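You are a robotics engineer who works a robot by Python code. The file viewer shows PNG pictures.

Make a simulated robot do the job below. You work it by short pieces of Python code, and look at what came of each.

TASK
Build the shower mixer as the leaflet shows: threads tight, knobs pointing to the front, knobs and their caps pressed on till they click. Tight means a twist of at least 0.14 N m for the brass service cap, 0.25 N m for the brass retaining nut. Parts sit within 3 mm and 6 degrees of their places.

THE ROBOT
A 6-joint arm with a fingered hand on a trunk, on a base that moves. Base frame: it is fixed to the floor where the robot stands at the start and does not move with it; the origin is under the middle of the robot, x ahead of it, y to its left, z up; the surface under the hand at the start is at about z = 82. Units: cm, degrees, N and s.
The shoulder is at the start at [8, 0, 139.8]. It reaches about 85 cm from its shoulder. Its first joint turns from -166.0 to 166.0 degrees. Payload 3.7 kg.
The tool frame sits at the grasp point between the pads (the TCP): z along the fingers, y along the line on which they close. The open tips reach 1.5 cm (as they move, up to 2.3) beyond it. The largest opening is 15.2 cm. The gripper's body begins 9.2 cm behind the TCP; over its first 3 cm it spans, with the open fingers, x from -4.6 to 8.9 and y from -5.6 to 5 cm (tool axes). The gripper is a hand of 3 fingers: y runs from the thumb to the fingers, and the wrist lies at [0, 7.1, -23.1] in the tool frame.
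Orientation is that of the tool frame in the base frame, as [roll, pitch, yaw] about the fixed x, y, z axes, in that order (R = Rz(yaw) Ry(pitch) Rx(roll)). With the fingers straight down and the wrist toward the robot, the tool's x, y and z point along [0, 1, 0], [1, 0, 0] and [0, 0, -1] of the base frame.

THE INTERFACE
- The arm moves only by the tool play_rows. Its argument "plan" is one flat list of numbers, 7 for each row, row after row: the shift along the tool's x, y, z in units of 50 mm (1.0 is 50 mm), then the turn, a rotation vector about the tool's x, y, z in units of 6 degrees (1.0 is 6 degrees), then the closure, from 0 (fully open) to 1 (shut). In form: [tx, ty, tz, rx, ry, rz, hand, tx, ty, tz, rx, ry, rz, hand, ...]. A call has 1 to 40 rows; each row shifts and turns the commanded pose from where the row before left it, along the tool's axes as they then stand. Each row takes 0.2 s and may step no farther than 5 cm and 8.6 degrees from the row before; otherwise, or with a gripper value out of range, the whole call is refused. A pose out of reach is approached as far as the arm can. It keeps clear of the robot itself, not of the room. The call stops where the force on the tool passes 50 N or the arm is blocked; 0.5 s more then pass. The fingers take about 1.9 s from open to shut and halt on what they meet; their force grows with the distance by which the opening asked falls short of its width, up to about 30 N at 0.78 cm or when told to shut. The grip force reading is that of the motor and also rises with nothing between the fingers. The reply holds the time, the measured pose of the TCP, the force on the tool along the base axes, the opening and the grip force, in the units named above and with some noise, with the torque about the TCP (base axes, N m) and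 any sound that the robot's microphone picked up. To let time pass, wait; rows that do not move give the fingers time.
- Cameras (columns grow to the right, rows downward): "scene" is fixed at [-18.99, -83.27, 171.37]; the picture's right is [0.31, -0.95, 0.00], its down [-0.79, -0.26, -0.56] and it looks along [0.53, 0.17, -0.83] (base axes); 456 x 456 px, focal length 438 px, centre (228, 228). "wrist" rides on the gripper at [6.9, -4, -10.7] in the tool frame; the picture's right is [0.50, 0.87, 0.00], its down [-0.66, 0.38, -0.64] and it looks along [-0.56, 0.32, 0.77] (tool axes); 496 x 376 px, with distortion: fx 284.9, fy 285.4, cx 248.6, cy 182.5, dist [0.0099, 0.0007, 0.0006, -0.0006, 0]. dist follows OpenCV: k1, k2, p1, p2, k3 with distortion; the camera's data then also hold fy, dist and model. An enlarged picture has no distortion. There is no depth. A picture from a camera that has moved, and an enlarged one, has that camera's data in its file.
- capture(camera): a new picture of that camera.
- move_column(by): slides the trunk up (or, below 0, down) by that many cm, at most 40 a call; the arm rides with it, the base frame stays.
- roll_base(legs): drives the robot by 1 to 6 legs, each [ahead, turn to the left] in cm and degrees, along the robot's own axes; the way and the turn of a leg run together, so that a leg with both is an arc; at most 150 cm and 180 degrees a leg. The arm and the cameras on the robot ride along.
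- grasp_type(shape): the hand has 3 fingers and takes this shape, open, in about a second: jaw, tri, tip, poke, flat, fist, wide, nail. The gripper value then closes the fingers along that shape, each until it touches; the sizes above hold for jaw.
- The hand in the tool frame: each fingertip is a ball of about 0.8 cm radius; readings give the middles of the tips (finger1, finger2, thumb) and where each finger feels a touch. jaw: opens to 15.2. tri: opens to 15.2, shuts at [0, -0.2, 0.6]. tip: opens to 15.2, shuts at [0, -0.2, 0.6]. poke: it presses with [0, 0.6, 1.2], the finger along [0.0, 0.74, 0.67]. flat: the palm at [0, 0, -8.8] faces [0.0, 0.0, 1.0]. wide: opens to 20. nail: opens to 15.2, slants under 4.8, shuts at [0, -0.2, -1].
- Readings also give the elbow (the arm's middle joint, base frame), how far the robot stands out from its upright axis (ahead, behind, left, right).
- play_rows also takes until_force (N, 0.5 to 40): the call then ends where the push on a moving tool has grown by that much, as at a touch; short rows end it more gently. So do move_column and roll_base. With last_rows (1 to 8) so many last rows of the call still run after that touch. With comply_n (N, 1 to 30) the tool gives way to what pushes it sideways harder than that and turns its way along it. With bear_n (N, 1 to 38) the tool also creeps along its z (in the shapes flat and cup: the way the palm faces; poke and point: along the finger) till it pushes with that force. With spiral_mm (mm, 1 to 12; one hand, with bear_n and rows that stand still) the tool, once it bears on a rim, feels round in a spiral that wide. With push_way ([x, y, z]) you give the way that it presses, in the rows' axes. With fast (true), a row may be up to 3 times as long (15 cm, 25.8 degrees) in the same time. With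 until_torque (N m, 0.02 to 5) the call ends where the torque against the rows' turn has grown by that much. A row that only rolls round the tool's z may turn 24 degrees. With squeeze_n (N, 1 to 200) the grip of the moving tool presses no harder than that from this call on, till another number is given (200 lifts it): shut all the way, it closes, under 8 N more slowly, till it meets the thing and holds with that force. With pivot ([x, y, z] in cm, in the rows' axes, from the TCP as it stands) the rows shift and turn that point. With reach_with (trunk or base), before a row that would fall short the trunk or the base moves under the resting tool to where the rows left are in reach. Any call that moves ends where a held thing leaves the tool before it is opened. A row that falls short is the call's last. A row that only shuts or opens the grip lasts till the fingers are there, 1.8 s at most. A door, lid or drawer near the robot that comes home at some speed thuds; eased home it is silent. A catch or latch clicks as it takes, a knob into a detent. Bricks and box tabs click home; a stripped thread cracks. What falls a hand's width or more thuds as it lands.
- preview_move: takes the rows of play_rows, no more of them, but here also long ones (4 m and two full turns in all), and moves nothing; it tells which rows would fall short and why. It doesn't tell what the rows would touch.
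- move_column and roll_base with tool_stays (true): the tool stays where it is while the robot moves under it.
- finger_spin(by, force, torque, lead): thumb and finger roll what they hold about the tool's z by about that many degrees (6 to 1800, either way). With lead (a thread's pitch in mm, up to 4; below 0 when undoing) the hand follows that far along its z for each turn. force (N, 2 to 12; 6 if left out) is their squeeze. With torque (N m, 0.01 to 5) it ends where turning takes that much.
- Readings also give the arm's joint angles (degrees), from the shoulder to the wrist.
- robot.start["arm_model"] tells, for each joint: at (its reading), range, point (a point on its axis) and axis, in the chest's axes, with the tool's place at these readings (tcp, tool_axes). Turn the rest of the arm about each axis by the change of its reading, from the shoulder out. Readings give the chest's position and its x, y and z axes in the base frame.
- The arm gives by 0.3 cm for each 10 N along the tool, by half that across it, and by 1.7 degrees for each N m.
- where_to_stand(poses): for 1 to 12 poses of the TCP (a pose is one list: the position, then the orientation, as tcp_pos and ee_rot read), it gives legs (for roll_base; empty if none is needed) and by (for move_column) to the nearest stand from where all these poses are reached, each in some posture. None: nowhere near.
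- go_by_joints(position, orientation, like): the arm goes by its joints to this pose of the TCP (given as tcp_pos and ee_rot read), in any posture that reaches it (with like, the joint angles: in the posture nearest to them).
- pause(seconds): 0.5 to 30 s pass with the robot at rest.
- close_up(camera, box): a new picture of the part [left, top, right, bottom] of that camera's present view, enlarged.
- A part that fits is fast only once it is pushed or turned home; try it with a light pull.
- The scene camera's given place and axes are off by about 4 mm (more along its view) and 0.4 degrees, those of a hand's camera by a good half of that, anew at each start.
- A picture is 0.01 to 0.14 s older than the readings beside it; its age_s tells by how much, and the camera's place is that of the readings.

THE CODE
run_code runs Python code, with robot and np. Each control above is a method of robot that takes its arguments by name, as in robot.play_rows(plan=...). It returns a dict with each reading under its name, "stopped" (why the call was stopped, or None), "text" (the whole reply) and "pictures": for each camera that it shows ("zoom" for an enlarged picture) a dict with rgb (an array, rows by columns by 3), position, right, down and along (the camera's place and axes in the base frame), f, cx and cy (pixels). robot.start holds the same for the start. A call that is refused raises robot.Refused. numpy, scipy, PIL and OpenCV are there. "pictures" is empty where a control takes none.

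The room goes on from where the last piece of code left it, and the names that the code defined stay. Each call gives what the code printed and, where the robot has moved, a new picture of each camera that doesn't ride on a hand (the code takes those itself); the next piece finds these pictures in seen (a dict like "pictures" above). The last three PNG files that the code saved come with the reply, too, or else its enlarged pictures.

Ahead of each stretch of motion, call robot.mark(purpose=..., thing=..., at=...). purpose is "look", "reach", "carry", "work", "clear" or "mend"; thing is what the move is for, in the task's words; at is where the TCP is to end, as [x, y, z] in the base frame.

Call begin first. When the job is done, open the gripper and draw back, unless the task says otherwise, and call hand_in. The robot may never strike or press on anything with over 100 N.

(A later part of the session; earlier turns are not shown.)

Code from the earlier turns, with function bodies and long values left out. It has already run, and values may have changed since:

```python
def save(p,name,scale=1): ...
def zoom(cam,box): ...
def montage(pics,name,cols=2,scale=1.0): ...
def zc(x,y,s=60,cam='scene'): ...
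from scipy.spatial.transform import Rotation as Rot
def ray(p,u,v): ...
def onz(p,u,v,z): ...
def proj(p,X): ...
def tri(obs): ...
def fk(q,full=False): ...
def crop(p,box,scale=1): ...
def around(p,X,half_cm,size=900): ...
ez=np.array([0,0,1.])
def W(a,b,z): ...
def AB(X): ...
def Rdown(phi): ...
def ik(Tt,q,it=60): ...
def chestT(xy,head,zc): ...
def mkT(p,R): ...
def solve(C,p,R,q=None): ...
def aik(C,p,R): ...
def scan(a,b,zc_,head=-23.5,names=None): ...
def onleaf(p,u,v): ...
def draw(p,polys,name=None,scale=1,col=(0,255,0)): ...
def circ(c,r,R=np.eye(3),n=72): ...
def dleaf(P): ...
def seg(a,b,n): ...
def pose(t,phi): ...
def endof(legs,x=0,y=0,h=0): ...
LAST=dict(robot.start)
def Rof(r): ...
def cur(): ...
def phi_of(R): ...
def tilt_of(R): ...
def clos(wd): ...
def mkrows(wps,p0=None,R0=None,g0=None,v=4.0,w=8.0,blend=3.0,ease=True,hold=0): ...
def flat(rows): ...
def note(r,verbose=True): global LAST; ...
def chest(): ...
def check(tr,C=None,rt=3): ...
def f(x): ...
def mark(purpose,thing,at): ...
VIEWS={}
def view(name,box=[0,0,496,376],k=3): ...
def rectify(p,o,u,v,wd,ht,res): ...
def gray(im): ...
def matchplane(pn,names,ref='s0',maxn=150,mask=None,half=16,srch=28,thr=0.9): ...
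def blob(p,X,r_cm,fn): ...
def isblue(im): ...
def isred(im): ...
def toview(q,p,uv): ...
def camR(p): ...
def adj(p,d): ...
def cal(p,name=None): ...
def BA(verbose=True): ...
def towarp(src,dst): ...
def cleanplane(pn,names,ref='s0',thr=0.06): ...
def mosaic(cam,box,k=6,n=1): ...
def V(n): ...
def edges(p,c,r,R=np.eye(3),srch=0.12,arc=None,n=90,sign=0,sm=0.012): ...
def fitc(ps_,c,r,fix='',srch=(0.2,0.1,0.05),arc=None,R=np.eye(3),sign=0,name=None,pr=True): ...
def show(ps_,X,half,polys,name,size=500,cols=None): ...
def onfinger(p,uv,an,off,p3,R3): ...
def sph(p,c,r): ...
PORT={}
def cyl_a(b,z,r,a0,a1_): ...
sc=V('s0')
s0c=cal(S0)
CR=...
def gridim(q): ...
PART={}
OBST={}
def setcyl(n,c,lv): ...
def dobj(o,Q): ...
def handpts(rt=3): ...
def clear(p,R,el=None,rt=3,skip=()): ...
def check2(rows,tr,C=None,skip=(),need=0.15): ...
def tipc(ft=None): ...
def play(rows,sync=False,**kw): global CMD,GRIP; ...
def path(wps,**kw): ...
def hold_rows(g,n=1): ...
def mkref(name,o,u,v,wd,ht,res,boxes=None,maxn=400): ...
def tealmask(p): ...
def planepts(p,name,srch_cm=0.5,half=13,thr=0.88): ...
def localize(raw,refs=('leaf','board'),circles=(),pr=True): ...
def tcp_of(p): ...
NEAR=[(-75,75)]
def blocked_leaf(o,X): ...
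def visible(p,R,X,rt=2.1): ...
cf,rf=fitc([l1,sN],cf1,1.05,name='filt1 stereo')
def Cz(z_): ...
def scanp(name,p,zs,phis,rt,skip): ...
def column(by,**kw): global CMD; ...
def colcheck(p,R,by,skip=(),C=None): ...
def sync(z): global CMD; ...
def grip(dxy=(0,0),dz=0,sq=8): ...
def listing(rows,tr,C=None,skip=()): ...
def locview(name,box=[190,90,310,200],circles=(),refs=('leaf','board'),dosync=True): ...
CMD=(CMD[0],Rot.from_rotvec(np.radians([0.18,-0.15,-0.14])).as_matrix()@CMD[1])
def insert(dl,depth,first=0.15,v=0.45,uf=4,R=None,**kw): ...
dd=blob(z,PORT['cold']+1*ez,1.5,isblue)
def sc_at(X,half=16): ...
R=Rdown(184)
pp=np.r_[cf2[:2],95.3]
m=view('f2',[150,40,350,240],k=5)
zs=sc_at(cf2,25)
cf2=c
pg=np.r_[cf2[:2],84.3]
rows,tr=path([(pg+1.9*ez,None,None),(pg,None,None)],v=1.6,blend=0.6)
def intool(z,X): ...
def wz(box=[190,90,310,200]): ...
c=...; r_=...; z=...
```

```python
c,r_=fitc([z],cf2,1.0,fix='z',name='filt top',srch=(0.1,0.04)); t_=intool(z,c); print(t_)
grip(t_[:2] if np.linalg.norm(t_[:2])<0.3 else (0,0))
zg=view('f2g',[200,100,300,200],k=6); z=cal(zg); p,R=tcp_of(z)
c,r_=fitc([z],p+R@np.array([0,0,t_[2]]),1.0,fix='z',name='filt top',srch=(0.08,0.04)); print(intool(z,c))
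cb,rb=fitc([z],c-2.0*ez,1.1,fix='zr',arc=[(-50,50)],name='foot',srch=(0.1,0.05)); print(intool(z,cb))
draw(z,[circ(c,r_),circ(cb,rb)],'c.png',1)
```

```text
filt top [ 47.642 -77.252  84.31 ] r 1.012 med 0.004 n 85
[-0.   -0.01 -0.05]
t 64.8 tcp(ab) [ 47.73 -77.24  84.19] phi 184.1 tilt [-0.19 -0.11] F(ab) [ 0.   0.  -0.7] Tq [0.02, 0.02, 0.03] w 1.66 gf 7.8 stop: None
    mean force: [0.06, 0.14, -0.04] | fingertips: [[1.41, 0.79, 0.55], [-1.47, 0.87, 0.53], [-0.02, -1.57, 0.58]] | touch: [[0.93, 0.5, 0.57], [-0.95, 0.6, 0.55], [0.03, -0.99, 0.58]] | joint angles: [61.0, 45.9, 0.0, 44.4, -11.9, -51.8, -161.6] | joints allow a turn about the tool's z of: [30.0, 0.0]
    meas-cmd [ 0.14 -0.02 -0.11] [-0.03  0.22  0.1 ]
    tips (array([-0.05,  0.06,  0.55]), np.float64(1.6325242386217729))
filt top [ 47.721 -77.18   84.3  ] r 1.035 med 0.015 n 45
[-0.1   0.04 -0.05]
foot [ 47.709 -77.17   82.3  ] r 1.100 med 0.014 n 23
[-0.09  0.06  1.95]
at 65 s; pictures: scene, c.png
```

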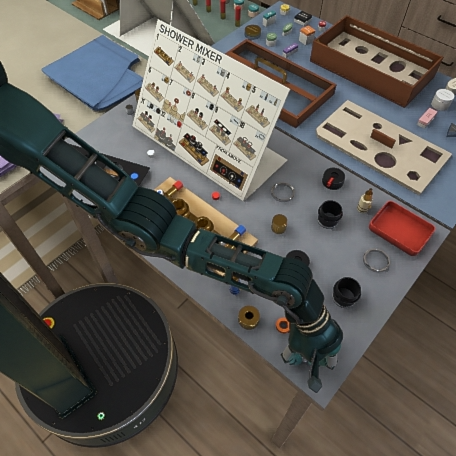

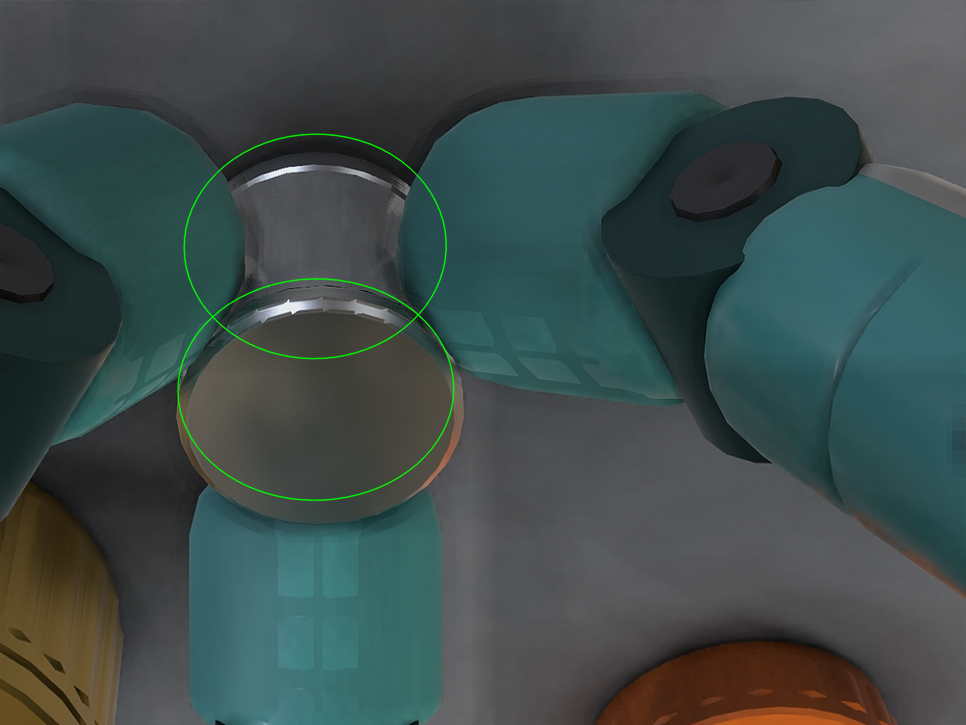

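```python
def circ3(p,uvs,z_):
    P=np.array([onz(p,*uv,z_) for uv in uvs])[:,:2]; A_=np.c_[2*P,np.ones(len(P))]; x=np.linalg.lstsq(A_,(P**2).sum(1),rcond=None)[0]
    return np.r_[x[:2],z_],float(np.sqrt(x[2]+x[:2]@x[:2]))
c,r_=circ3(z,[(187,408),(456,408),(320,313),(322,523)],84.3); print(intool(z,c),r_)
c,r_=fitc([z],c,r_,fix='z',srch=(0.04,0.03)); print(intool(z,c),r_)
zf=c[2]
cb,rb=fitc([z],c-2.0*ez,1.1,fix='xyr',arc=[(-40,40)],name='foot',srch=(0.08,0.04)); print(intool(z,cb))
draw(z,[circ(c,r_),circ(c-0.1*ez,1.08),circ(cb,rb)],'c.png',1)
```

```text
[-0.31  0.22 -0.06] 1.0178533809328312
 [ 47.917 -77.002  84.3  ] r 1.019 med 0.005 n 90
[-0.31  0.21 -0.06] 1.0190978695574047
foot [ 47.917 -77.002  82.316] r 1.100 med 0.004 n 17
[-0.31  0.21  1.93]
at 65 s; pictures: c.png
```

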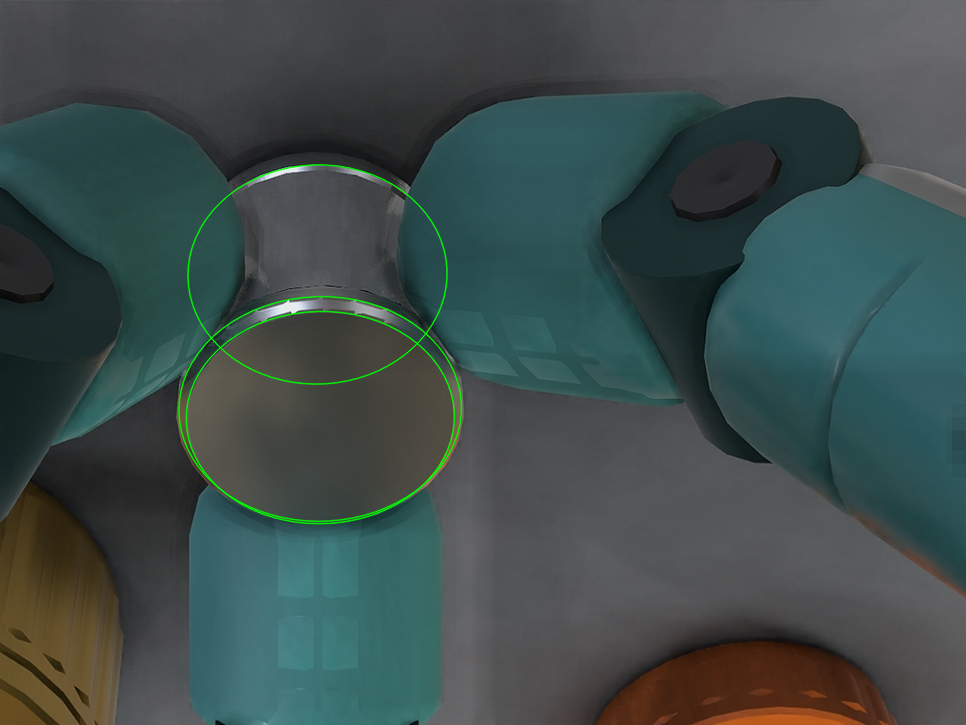

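```python
zs2=sc_at(cf2,25)
a_=around(zs,cf2-ez,2.2,600); b_=around(zs2,cf2-ez,2.2,600)
z1=wz(); p,R=tcp_of(z1)
montage([draw(a_,[circ(np.r_[cf2[:2],84.31],1.0)])[:600,:600],draw(b_,[circ(np.r_[cf2[:2],84.31],1.0)])[:600,:600]],'a.png')
draw(z1,[circ(p+R@np.array([0,0,-0.05]),1.0)]+[sph(z1,p+R@t,0.8) for t in np.array(LAST['fingertips'])]+[[p+R@t] for t in np.array(LAST['touch'])],'b.png',2)
print(LAST['touch'])
```

```text
[[0.93, 0.5, 0.57], [-0.95, 0.6, 0.55], [0.03, -0.99, 0.58]]
at 65 s; pictures: a.png, b.png
```

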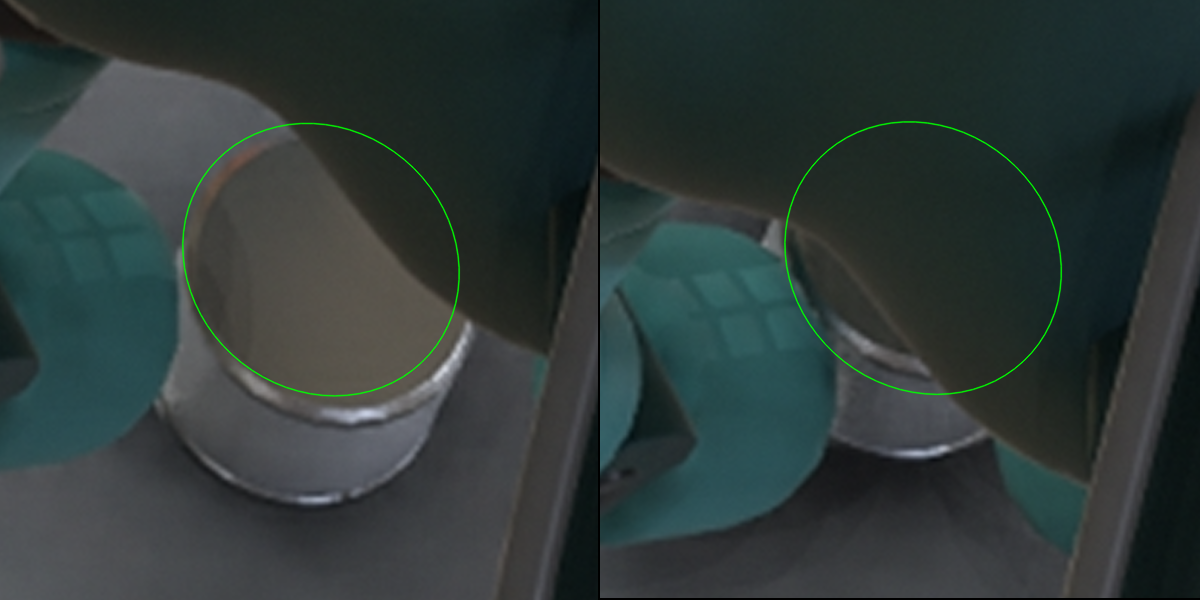

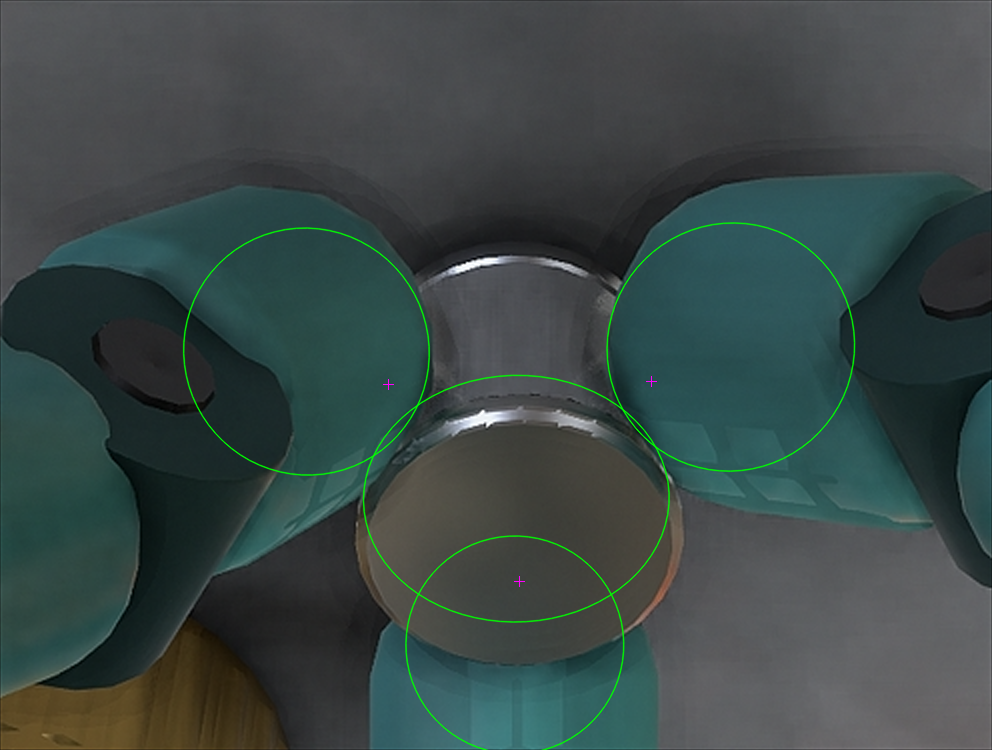

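```python
f2=cal(VIEWS['f2'])
X=tri([(f2,572/0.7,556/0.7),(CR['orange'],243,270)]); print('orange',AB(X[0]),X[1])
c_o,r_o=fitc([f2,sc],X[0],0.97,name='orange inner',srch=(0.15,0.08,0.04))
c_o2,r_o2=fitc([f2,sc],c_o,1.58,name='orange outer',srch=(0.08,0.04))
X=tri([(f2,113/0.7,548/0.7),(CR['nut2'],255,220)]); print('nut2',AB(X[0]),X[1])
c_n,r_n=fitc([f2,sc],X[0],0.97,name='nut2 hole',srch=(0.15,0.08,0.04))
c_f,r_f=fitc([f2,sc],np.r_[cf2[:2],84.5],0.99,name='filt2',srch=(0.1,0.04))
c_f,r_f=fitc([sc],np.r_[W(47.45,-77.36,0)[:2],84.5],0.98,fix='z',name='filt2 scene flat',srch=(0.04,0.03))
ims=[draw(around(p,X_,2.5,400),P_)[:400,:400] for p in (f2,sc) for X_,P_ in ((c_o,[circ(c_o,r_o),circ(c_o2,r_o2)]),(c_n,[circ(c_n,r_n)]),(c_f,[circ(c_f,r_f)]))]
montage(ims,'a.png',3)
```

```text
orange [ 50.27 -69.86  82.91] [0.08972579971428987, 0.08972579971430118]
orange inner [ 50.188 -69.955  83.275] r 0.938 med 0.002 n 158
orange outer [ 50.188 -69.946  83.289] r 1.593 med 0.004 n 169
nut2 [ 53.41 -78.28  84.9 ] [0.07475000927979203, 0.0747500092798061]
nut2 hole [ 53.309 -78.338  85.006] r 0.903 med 0.005 n 128
filt2 [ 47.516 -77.281  84.486] r 0.991 med 0.005 n 148
filt2 scene flat [ 47.463 -77.365  84.5  ] r 0.983 med 0.000 n 58
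at 65 s; pictures: a.png
```

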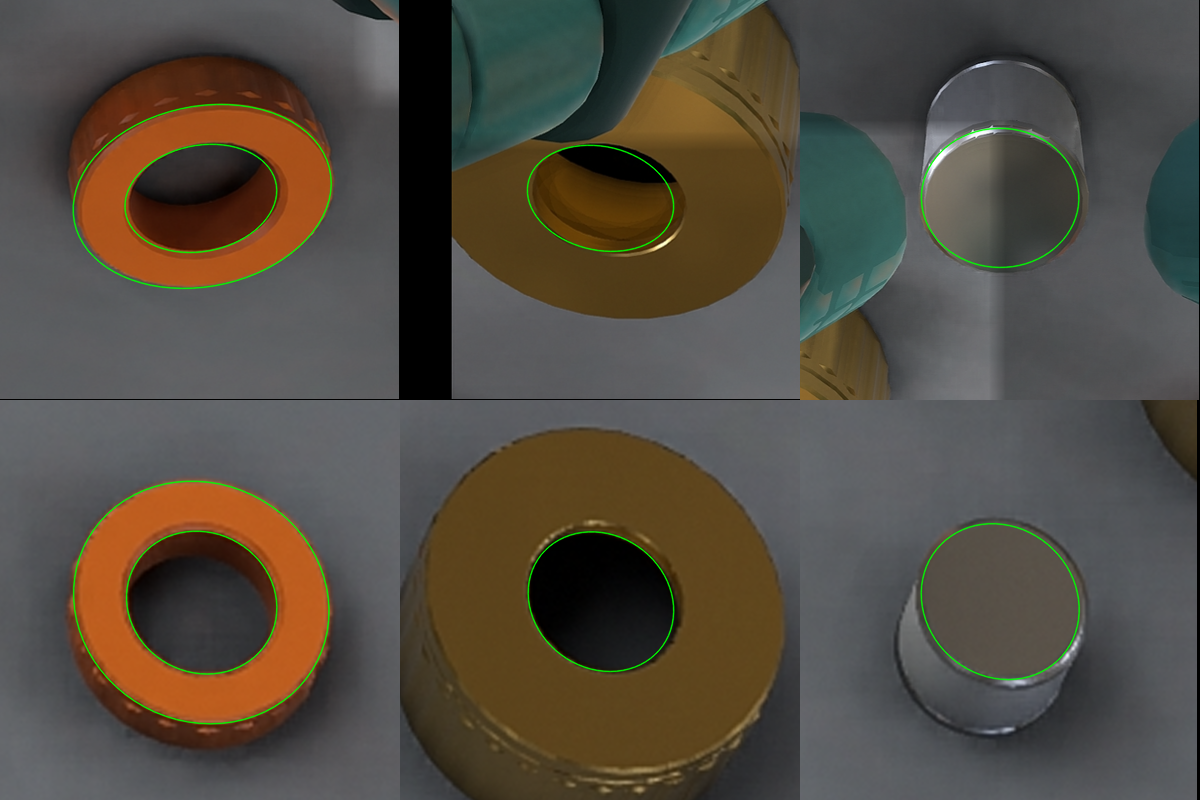

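```python
HELD=1.7; del OBST['filt2']; RF=0.98
c,_=fitc([z],c+0.3*ez+W(-0.2,-0.14,0),RF,fix='r',srch=(0.05,0.03)); tf=intool(z,c); print(tf)
Rc=Rdown(186); ph=np.r_[PORT['cold'][:2],88.0+0.5+(tf[2]+2.25)]-Rc@np.r_[tf[:2],0]
mark('carry','filter',ph-1.6*ez)
column(8)
rows,tr=path([(W(51,-64,93.5),None,None),(ph+2.2*ez,Rc,None),(ph,Rc,None)],v=4.5,blend=3,hold=1)
if check2(rows,tr):
    play(rows)
    z,f_=locview('c3',circles=[(PORT['cold']-0.04*ez,1.335,NEAR)])
    p,R=tcp_of(z); c,_=fitc([z],p+R@tf,RF,fix='r',name='top',srch=(0.05,0.03)); print('in tool',intool(z,c),tipc(),tipc(LAST['touch']))
    draw(z,[circ(PORT['cold'],0.92),circ(PORT['cold']-0.04*ez,1.335),circ(c,RF),circ(c-2.2*ez,1.08),circ(PORT['cold']+0.95*ez,0.78)],'c.png',1)
```

```text
[ 47.669 -77.181  84.694] r 0.980 med 0.005 n 90
[-0.05  0.05 -0.45]
t 66.3 tcp(ab) [ 47.89 -77.18  92.19] phi 184.1 tilt [-0.19 -0.11] F(ab) [ 0.57 -1.06  1.  ] Tq [0.01, 0.01, 0.02] w 1.73 gf 8.1 stop: None
    fingertips: [[1.41, 0.79, 0.55], [-1.47, 0.87, 0.53], [-0.02, -1.57, 0.58]] | touch: [[0.82, 0.51, 0.62], [-1.02, 0.56, 0.65], [-0.03, -1.0, 0.62]] | joint angles: [60.9, 46.1, 0.0, 44.1, -11.9, -51.5, -161.4]
    chest dz 7.95 meas-cmd [ 0.29  0.05 -0.11]
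  rows 9 joint margin (10.2, array([  60.,   43.,    0.,   52.,  -12.,  -56., -162.])) clear (1.17, 'f2tip-coldvalve') elbow z 106 | every row is in reach
t 68.6 tcp(ab) [ 55.77 -48.08  90.05] phi 185.8 tilt [-0.23  0.28] F(ab) [ 0.42  0.29 -0.5 ] Tq [0.03, 0.0, 0.01] w 1.72 gf 8.0 stop: None
    fingertips: [[1.23, 0.82, 0.58], [-1.47, 0.87, 0.53], [-0.02, -1.57, 0.58]] | touch: [[0.95, 0.49, 0.64], [-0.94, 0.57, 0.62], [0.05, -1.06, 0.57]] | joint angles: [30.3, 6.4, 0.0, 106.3, -26.5, -82.4, -140.3] | joints allow a turn about the tool's z of: [60.0, -30.0]
    meas-cmd [ 0.09  0.02 -0.25] [ 0.35  0.1  -0.2 ]
loc d [-0.053 -0.156  0.074 -0.362 -0.156 -0.017] sd [0.012 0.012 0.013 0.024 0.026 0.018] [(128, 0.004), (58, 0.004), (27, 0.009)]
    sync by [ 0.04 -0.04 -0.29] [ 0.16 -0.1  -0.14]
top [ 55.787 -48.083  90.458] r 0.980 med 0.003 n 86
in tool [-0.08  0.05 -0.45] (array([-0.14,  0.01,  0.56]), np.float64(1.5864539029509062)) (array([-0.02,  0.02,  0.61]), np.float64(1.077148016644828))
at 69 s; pictures: scene, c.png
```

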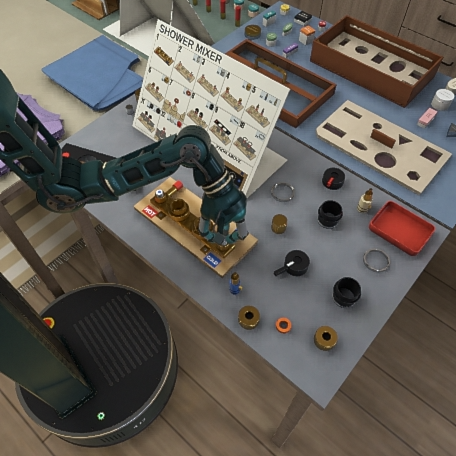

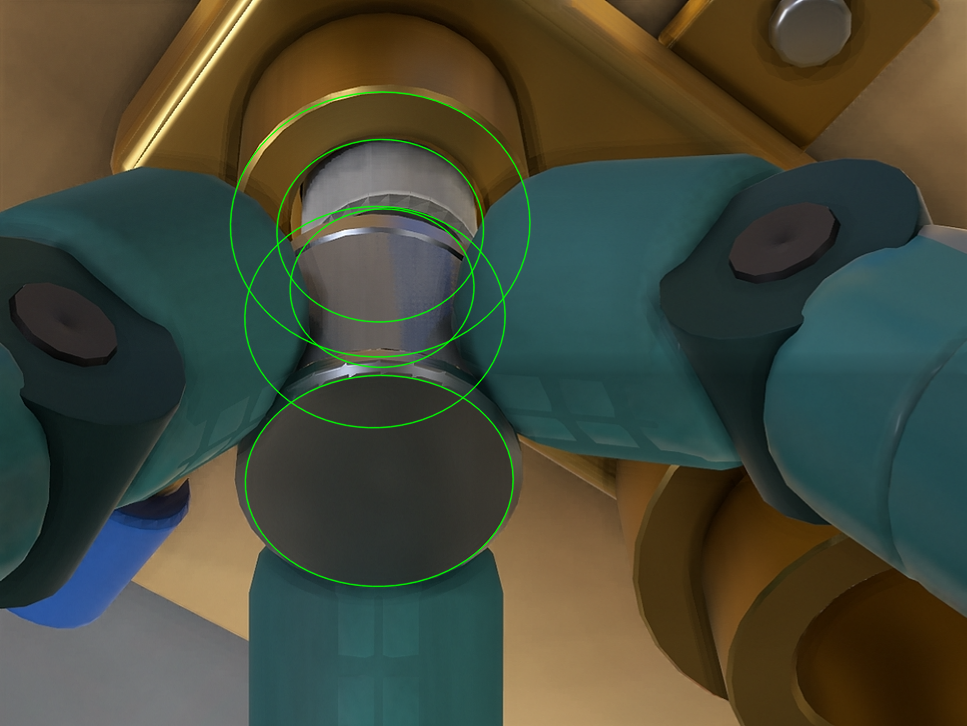

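```python
insert(W(55.68,-48.06,0)-c,1.45,first=0.03,v=0.36,uf=3)
z=wz(); save(z,'c.png',1.5); p,R=tcp_of(z); c,_=fitc([z],p+R@tf,RF,fix='r',name='top',srch=(0.1,0.04)); print(intool(z,c))
```

```text
shift [-0.11  0.02  0.  ] rows 1 4
t 70.0 tcp(ab) [ 55.71 -47.95  89.65] phi 185.8 tilt [-0.22  0.18] F(ab) [-0.34  0.29  0.4 ] Tq [0.0, -0.02, 0.03] w 1.79 gf 8.3 stop: stopped in row 5: the force on the tool changed by as much as was asked; the commanded pose now lies on the row's line, as far along as the tool got
    fingertips: [[1.23, 0.82, 0.58], [-1.47, 0.86, 0.54], [-0.02, -1.57, 0.58]] | touch: [[0.91, 0.47, 0.52], [-1.04, 0.65, 0.52], [-0.03, -0.98, 0.54]] | joint angles: [30.3, 6.1, 0.0, 105.7, -26.5, -81.5, -140.0] | joints allow a turn about the tool's z of: [60.0, -30.0] | stopped in row 5: the force on the tool changed by as much as was asked; the commanded pose now lies on the row's line, as far along as the tool got
    meas-cmd [0.11 0.17 1.09] [ 0.25  0.13 -0.2 ]
top [ 55.703 -48.105  90.412] r 0.980 med 0.006 n 84
[ 0.04 -0.06 -0.67]
at 70 s; pictures: scene, c.png
```

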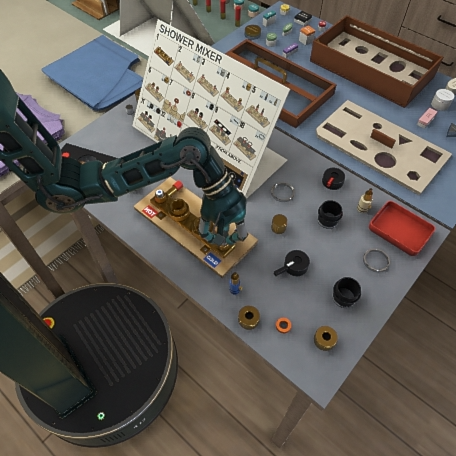

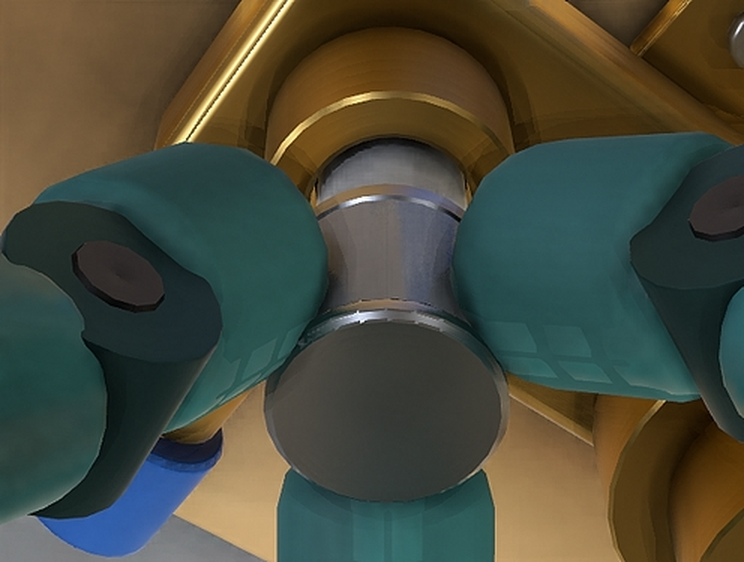

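```python
z3=z_prev=adj(cal(VIEWS['c3']),localize(VIEWS['c3f'],circles=[],pr=True))
z4,f4=locview('c4',circles=[])
p,R=tcp_of(z4); c4,_=fitc([z4],p+R@np.array([0,0,-0.6]),RF,fix='r',name='top',srch=(0.1,0.04)); print(intool(z4,c4))
c3,_=fitc([z3],W(55.787,-48.083,90.458),RF,fix='r',name='top',srch=(0.1,0.04))
Q3=around(z3,PORT['cold']+0.9*ez,1.6,800); Q4=around(z4,PORT['cold']+0.9*ez,1.6,800)
montage([Q3['rgb'][:800,:800],Q4['rgb'][:800,:800]],'a.png')
z2=adj(cal(VIEWS['c2']),localize(VIEWS['c2f'],circles=[])); Q2=around(z2,PORT['cold']+0.5*ez,1.6,800)
cvv,_=fitc([z2],W(55.6,-48.09,88),0.447,fix='r',name='valve top')
draw(Q2,[circ(cvv,0.447),circ(PORT['cold'],0.92),circ(PORT['cold'],1.28),circ(PORT['cold']-0.06*ez,1.335)],'b.png')
```

```text
loc d [-0.055 -0.158  0.074 -0.362 -0.153 -0.016] sd [0.013 0.015 0.013 0.027 0.027 0.018] [(128, 0.004), (58, 0.004)]
loc d [-0.061 -0.21   0.072 -0.22   0.04  -0.046] sd [0.013 0.016 0.013 0.029 0.028 0.019] [(122, 0.004), (52, 0.005)]
    sync by [-0.01 -0.17 -0.07] [-0.1  -0.28  0.08]
top [ 55.757 -48.104  90.104] r 0.980 med 0.006 n 84
[-0.06  0.02 -0.52]
top [ 55.677 -48.201  90.654] r 0.980 med 0.007 n 87
loc d [ 0.079 -0.136  0.029 -0.23  -0.015  0.09 ] sd [0.021 0.035 0.026 0.076 0.051 0.035] [(104, 0.005), (30, 0.002)]
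valve top [ 55.564 -48.086  87.929] r 0.447 med 0.003 n 90
at 70 s; pictures: a.png, b.png
```

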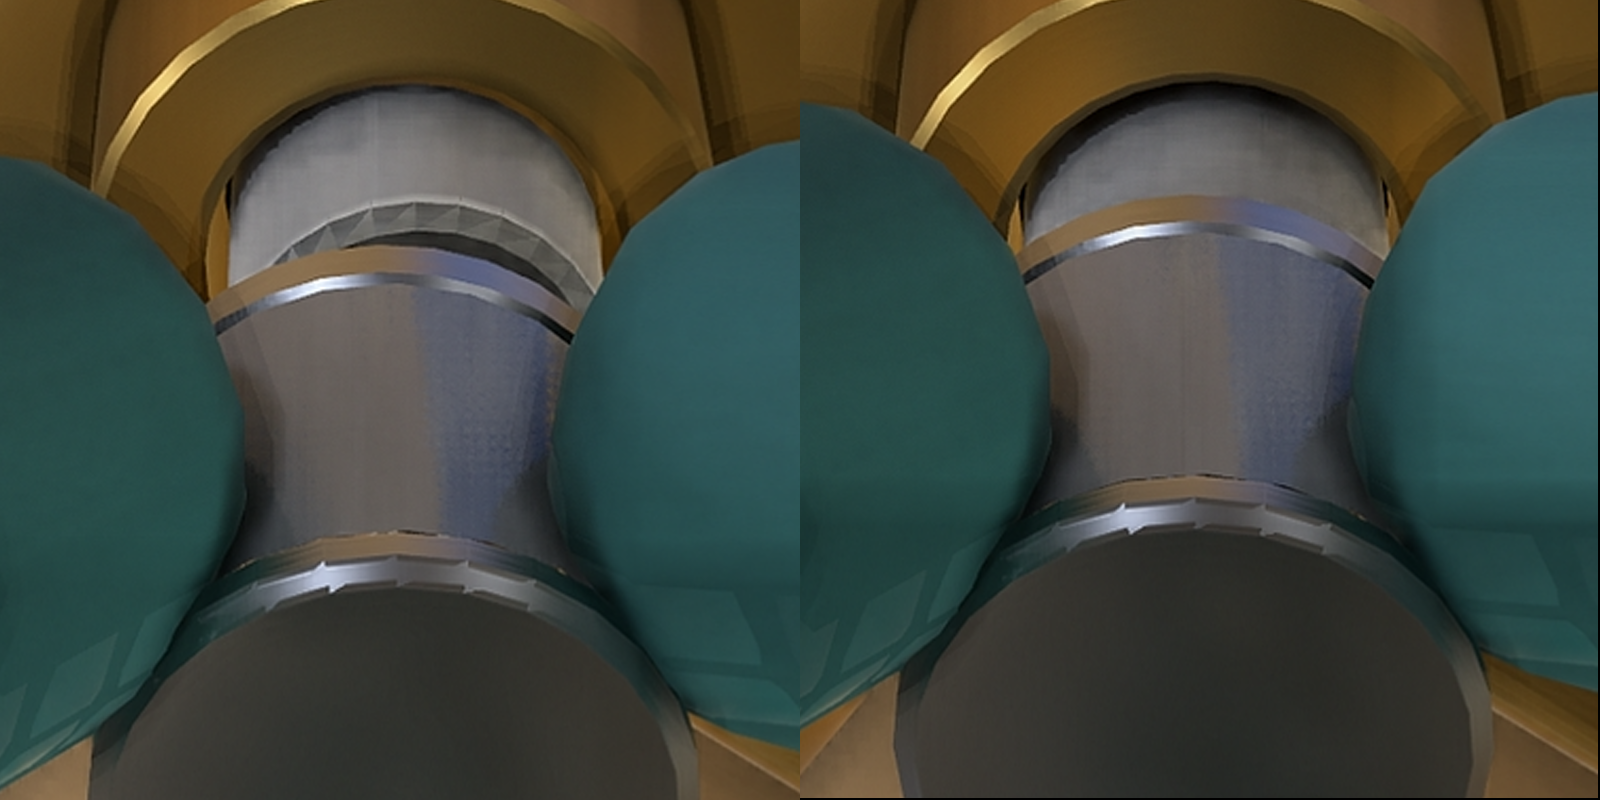

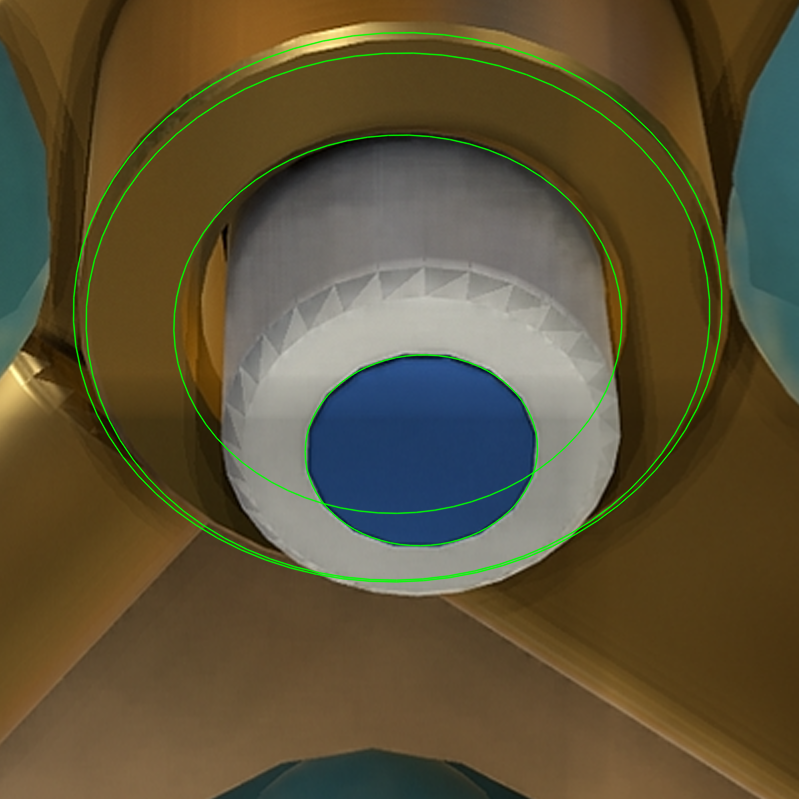

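```python
PORT['cold']=W(55.67,-48.05,86.87)
mark('mend','filter',CMD[0]-1.05*ez)
insert(W(-0.14,0.04,0),1.15,first=-0.06,v=0.3,uf=3)
z=wz(); save(z,'c.png',1.5); p,R=tcp_of(z); c,_=fitc([z],p+R@np.array([-0.06,0.02,-0.52]),RF,fix='r',name='top',srch=(0.05,0.03)); print(intool(z,c))
```

```text
shift [-0.14  0.04  0.  ] rows 1 5
t 71.7 tcp(ab) [ 55.55 -48.06  88.68] phi 185.9 tilt [-0.1  -0.01] F(ab) [-0.04 -0.67  1.6 ] Tq [-0.02, 0.02, 0.03] w 1.75 gf 5.3 stop: None
    fingertips: [[1.38, 0.84, 0.63], [-1.47, 0.86, 0.54], [-0.02, -1.57, 0.58]] | touch: [[0.81, 0.53, 0.61], [-0.99, 0.62, 0.46], [0.03, -0.96, 0.61]] | joint angles: [30.5, 5.5, 0.0, 104.3, -26.6, -79.7, -139.2] | joints allow a turn about the tool's z of: [60.0, -30.0]
    meas-cmd [-0.01  0.03  0.25] [-0.22 -0.03  0.1 ]
top [ 55.469 -48.042  89.379] r 0.980 med 0.006 n 83
[ 0.04 -0.02 -0.63]
at 72 s; pictures: scene, c.png
```

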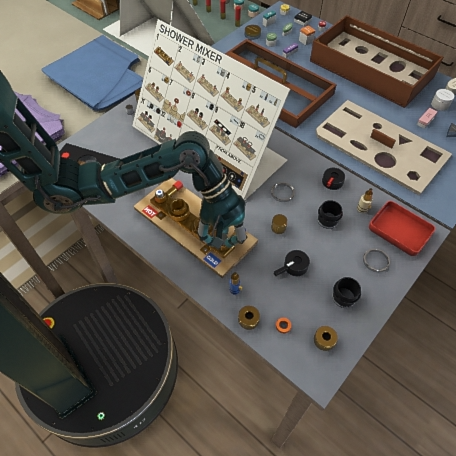

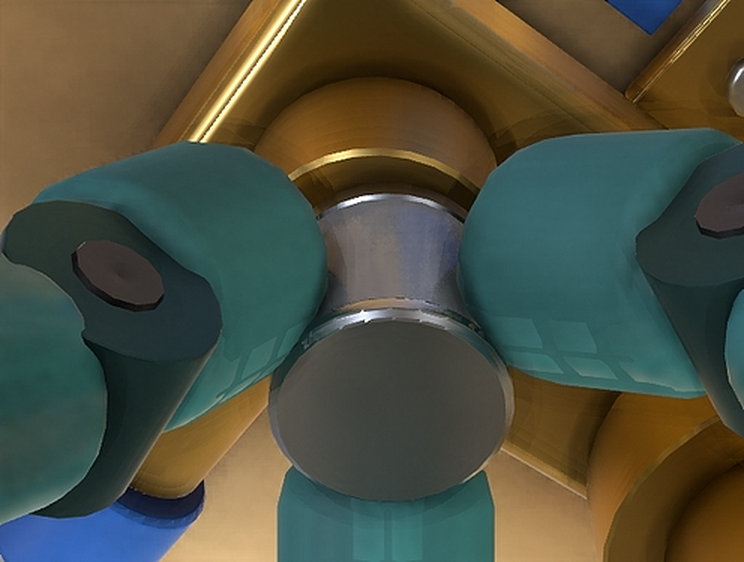

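```python
mark('clear','filter',CMD[0]+4*ez)
play(hold_rows(clos(3.2))); HELD=None
z,f_=locview('c5')
c,_=fitc([z],PORT['cold']+2.25*ez,RF,fix='r',name='filter top',srch=(0.1,0.04)); zs=sc_at(PORT['cold']+ez)
cs_,_=fitc([zs],c,RF,fix='zr',name='scene',srch=(0.06,0.03))
show([z,zs],c-ez,2.5,[circ(c,RF),circ(np.r_[c[:2],86.9],1.1),circ(PORT['cold']-0.06*ez,1.335)],'a.png',500)
setcyl('coldvalve',PORT['cold'],[(2.3,1.1)])
cf1=np.r_[cf[:2],84.42]; R=Rdown(226); pp=cf1+2.9*ez
for phi in (218,222,226,230,234,238): print(phi,[clear(cf1+k*ez,Rdown(phi),None,2.45,('filt1','table')) for k in (0,1.5,3,5,7)],[clear(cf1+k*ez,Rdown(phi),None,1.65,('filt1','table')) for k in (0,3,7)])
wps=[(CMD[0]+4.5*ez,None,None),(W(59,-27,93.5),Rdown(212),None),(W(66,-2,91),R,None),(W(71.5,6,88.5),R,None),(pp,R,None)]
rows,tr=path(wps,v=4.8,blend=4); listing(rows,tr,skip=('cold','coldvalve'))
```

```text
t 72.9 tcp(ab) [ 55.6  -47.98  88.56] phi 185.9 tilt [-0.2  -0.02] F(ab) [-0.17 -0.62  0.1 ] Tq [0.02, 0.01, 0.01] w 3.08 gf 0.0 stop: None
    mean force: [0.1, 0.31, 0.75] | fingertips: [[2.11, 1.16, 0.74], [-2.1, 1.24, 0.62], [0.0, -2.42, 0.58]] | joint angles: [30.5, 5.4, 0.0, 104.2, -26.6, -79.6, -139.2] | joints allow a turn about the tool's z of: [60.0, -30.0]
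    meas-cmd [0.04 0.11 0.13] [-0.19  0.06  0.1 ]
loc d [-0.124 -0.179  0.041 -0.157 -0.028 -0.055] sd [0.018 0.028 0.021 0.059 0.041 0.029] [(106, 0.004), (32, 0.002)]
    sync by [-0.07  0.03  0.18] [-0.06 -0.17  0.09]
filter top [ 55.428 -48.118  89.352] r 0.980 med 0.007 n 77
scene [ 55.456 -48.081  89.352] r 0.980 med 0.005 n 50
218 [(0.96, 'th-leaflet'), (0.68, 'th-leaflet'), (0.39, 'th-leaflet'), (-0.02, 'th-leaflet'), (-0.39, 'th-leaflet')] [(0.98, 'th-leaflet'), (0.44, 'th-leaflet'), (-0.29, 'th-leaflet')]
222 [(1.24, 'th-leaflet'), (0.97, 'th-leaflet'), (0.7, 'th-leaflet'), (0.32, 'th-leaflet'), (-0.06, 'th-leaflet')] [(1.25, 'th-leaflet'), (0.74, 'th-leaflet'), (0.03, 'th-leaflet')]
226 [(1.48, 'th-leaflet'), (1.23, 'th-leaflet'), (0.97, 'th-leaflet'), (0.67, 'th-leaflet'), (0.31, 'th-leaflet')] [(1.48, 'th-leaflet'), (1.01, 'th-leaflet'), (0.38, 'th-leaflet')]
230 [(1.56, 'thtip-cap2'), (1.5, 'th-leaflet'), (1.27, 'th-leaflet'), (0.97, 'th-leaflet'), (0.69, 'th-leaflet')] [(1.57, 'palm-leaflet'), (1.3, 'th-leaflet'), (0.75, 'th-leaflet')]
234 [(1.32, 'thtip-cap2'), (1.44, 'thtip-cap2'), (1.58, 'th-leaflet'), (1.29, 'th-leaflet'), (1.02, 'th-leaflet')] [(1.41, 'thtip-cap2'), (1.6, 'th-leaflet'), (1.08, 'th-leaflet')]
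238 [(1.06, 'thtip-cap2'), (1.23, 'thtip-cap2'), (1.79, 'thtip-cap2'), (1.63, 'th-leaflet'), (1.37, 'th-leaflet')] [(1.18, 'th-cap2'), (1.91, 'th-leaflet'), (1.42, 'th-leaflet')]
[ 55.49 -48.05  90.02] 186 m 31 [ 107.  -82. -141.] (2.63, 'f2tip-R')
[ 55.67 -47.02  92.98] 187 m 27 [ 113.  -88. -143.] (3.86, 'f2tip-R')
[ 56.38 -42.74  93.21] 192 m 25 [ 118.  -90. -143.] (3.37, 'f1tip-R')
[ 57.12 -38.31  93.29] 198 m 24 [ 122.  -91. -142.] (3.46, 'thtip-R')
[ 57.85 -33.88  93.37] 203 m 22 [ 125.  -93. -140.] (3.53, 'f1tip-L')
[ 58.61 -29.46  93.44] 209 m 21 [ 126.  -94. -137.] (4.14, 'f1tip-L')
[ 59.56 -25.09  93.28] 213 m 19 [ 126.  -96. -133.] (4.18, 'f1tip-hotvalve')
[ 60.74 -20.77  92.88] 215 m 16 [ 123.  -99. -128.] (6.31, 'f1tip-hotvalve')
[ 61.95 -16.47  92.45] 218 m 15 [ 118. -100. -124.] (6.95, 'f1tip-plate')
[ 63.15 -12.16  92.02] 220 m 14 [ 113. -101. -119.] (6.52, 'f1tip-plate')
[64.36 -7.86 91.59] 223 m 13 [ 107. -102. -116.] (6.09, 'f1tip-plate')
[65.66 -3.61 91.1 ] 225 m 14 [  99. -101. -112.] (5.14, 'thtip-leaflet')
[67.6   0.28 90.27] 226 m 17 [  88.  -98. -108.] (3.01, 'thtip-leaflet')
[70.04  3.88 89.16] 226 m 21 [  74.  -94. -102.] (0.55, 'th-leaflet')
[72.68  5.79 87.93] 226 m 27 [ 59. -88. -97.] (0.72, 'th-leaflet')
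[73.92  5.57 87.32] 226 m 30 [ 54. -85. -96.] (0.98, 'th-leaflet')
at 73 s; pictures: scene, a.png
```

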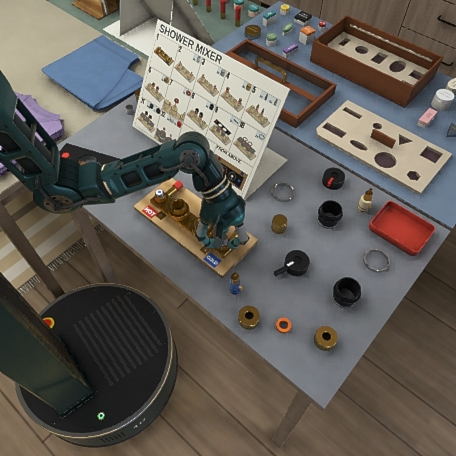

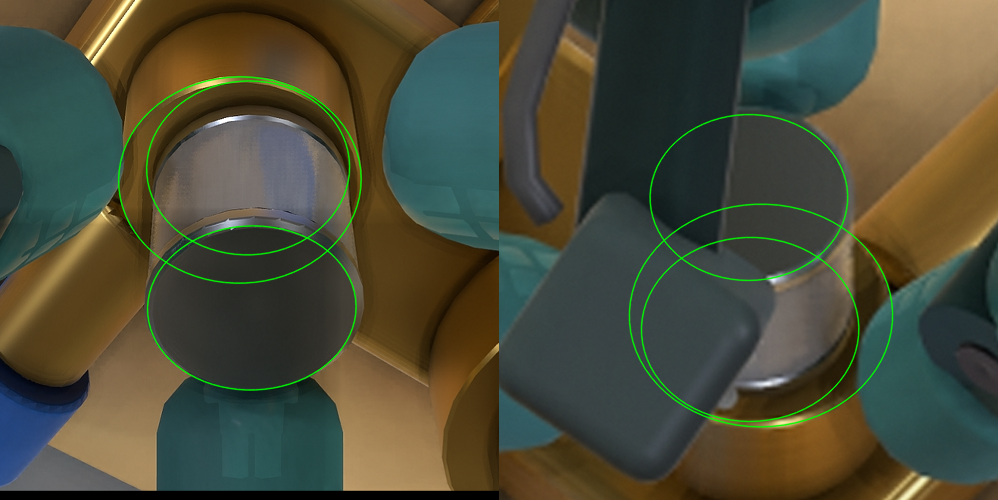

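```python
R=Rdown(234); pp=cf1+2.9*ez
wps=[(CMD[0]+4.5*ez,None,None),(W(58.5,-27,93.5),Rdown(214),None),(W(64.5,-1,90.5),R,None),(W(70,6.5,88.3),R,None),(pp,R,None)]
rows,tr=path(wps,v=4.8,blend=4)
mark('reach','second filter',cf1)
if check2(rows,tr,skip=('cold','coldvalve'),need=1.0):
    play(rows)
    m=view('f1',[170,60,330,200],k=6); z=cal(m); sync(z)
    c,r_=fitc([z],cf1,RF,fix='z',name='filt1',srch=(0.25,0.1,0.04)); draw(z,[circ(c,r_)],'a.png',0.7)
    zs=sc_at(PORT['cold']+ez); save(zs,'b.png',1.5)
```

```text
rows 16 joint margin (15.9, array([ -37.,    3.,    0.,  114.,  -38.,  -99., -122.])) clear (1.23, 'th-leaflet') elbow z 106 | every row is in reach
t 76.6 tcp(ab) [74.04  5.85 87.06] phi 233.8 tilt [ 0.09 -0.56] F(ab) [ 0.34 -0.29 -0.2 ] Tq [-0.03, -0.01, -0.01] w 3.13 gf 0.0 stop: None
    fingertips: [[2.11, 1.16, 0.74], [-2.1, 1.24, 0.62], [0.0, -2.42, 0.58]] | joint angles: [-48.6, 34.1, 0.0, 56.2, -39.2, -80.3, -102.4] | joints allow a turn about the tool's z of: [40.0, -60.0]
    meas-cmd [ 0.12  0.28 -0.26] [-0.55  0.14 -0.2 ]
    sync by [ 0.12  0.18 -0.24] [-0.46  0.06 -0.18]
filt1 [73.923  5.577 84.42 ] r 0.992 med 0.001 n 85
at 77 s; pictures: scene, a.png, b.png
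```

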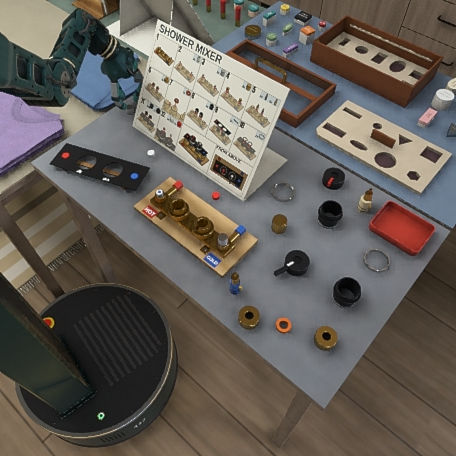

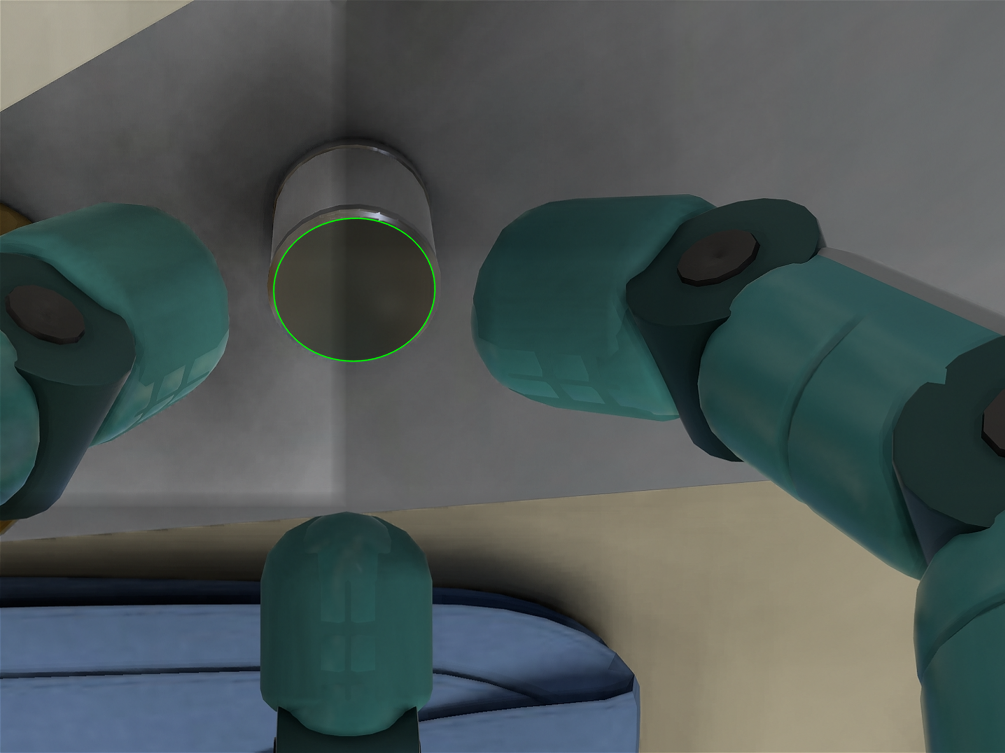

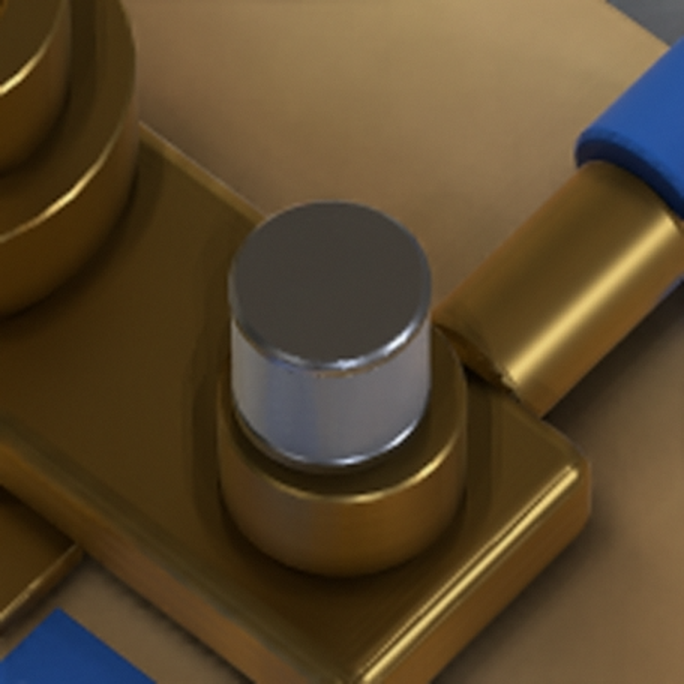

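```python
def sync(z,k=0.5):
    global CMD
    p,R=tcp_of(z); rv=Rot.from_matrix(R@CMD[1].T).as_rotvec(); print('    sync by',AB(p-CMD[0]),np.degrees(rv)); CMD=(p,Rot.from_rotvec(k*rv).as_matrix()@CMD[1])
CMD=(CMD[0],Rot.from_rotvec(np.radians([-0.3,0.05,-0.1])).as_matrix()@CMD[1])
cf1=c; pg=np.r_[cf1[:2],84.35]; R=Rdown(234); RF=0.985
rows,tr=path([(pg+1.7*ez,R,None),(pg,None,None)],v=1.5,blend=0.5)
def topfit(z,t0,r,name='top',fix='r',srch=(0.15,0.06,0.03),arc=None):
    p,R=tcp_of(z); c,r_=fitc([z],p+R@np.array(t0,float),r,fix=fix,srch=srch,arc=arc,name=name,R=R); t=intool(z,c); print('    in tool',t); return c,t
if check2(rows,tr,skip=('filt1',)):
    play(rows)
    zg=view('f1g',[200,110,300,200],k=6); z=cal(zg); c,t_=topfit(z,[0,0,-0.07],RF,fix='zr'); c2,t2=topfit(z,t_,RF,srch=(0.03,0.03)); draw(z,[circ(c2,RF)],'c.png',0.8)
```

```text
rows 3 joint margin (35.9, array([ -48.,   34.,    0.,   55.,  -39.,  -79., -102.])) clear (0.62, 'f1tip-table') elbow z 113 | every row is in reach
t 77.5 tcp(ab) [73.97  5.44 84.33] phi 234.4 tilt [-0.2 -0.1] F(ab) [0.38 0.38 0.1 ] Tq [-0.03, -0.02, 0.03] w 3.13 gf 0.1 stop: None
    fingertips: [[2.11, 1.16, 0.74], [-2.1, 1.24, 0.62], [0.0, -2.42, 0.58]] | joint angles: [-48.2, 34.4, 0.0, 49.7, -39.6, -74.9, -99.2] | joints allow a turn about the tool's z of: [30.0, -60.0]
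    meas-cmd [ 0.04 -0.14 -0.02] [-0.02  0.22  0.4 ]
top [73.881  5.503 84.477] r 0.985 med 0.004 n 83
    in tool [-0.03  0.01 -0.07]
top [73.878  5.469 84.526] r 0.985 med 0.002 n 83
    in tool [-0.   -0.01 -0.12]
at 78 s; pictures: scene, c.png
```

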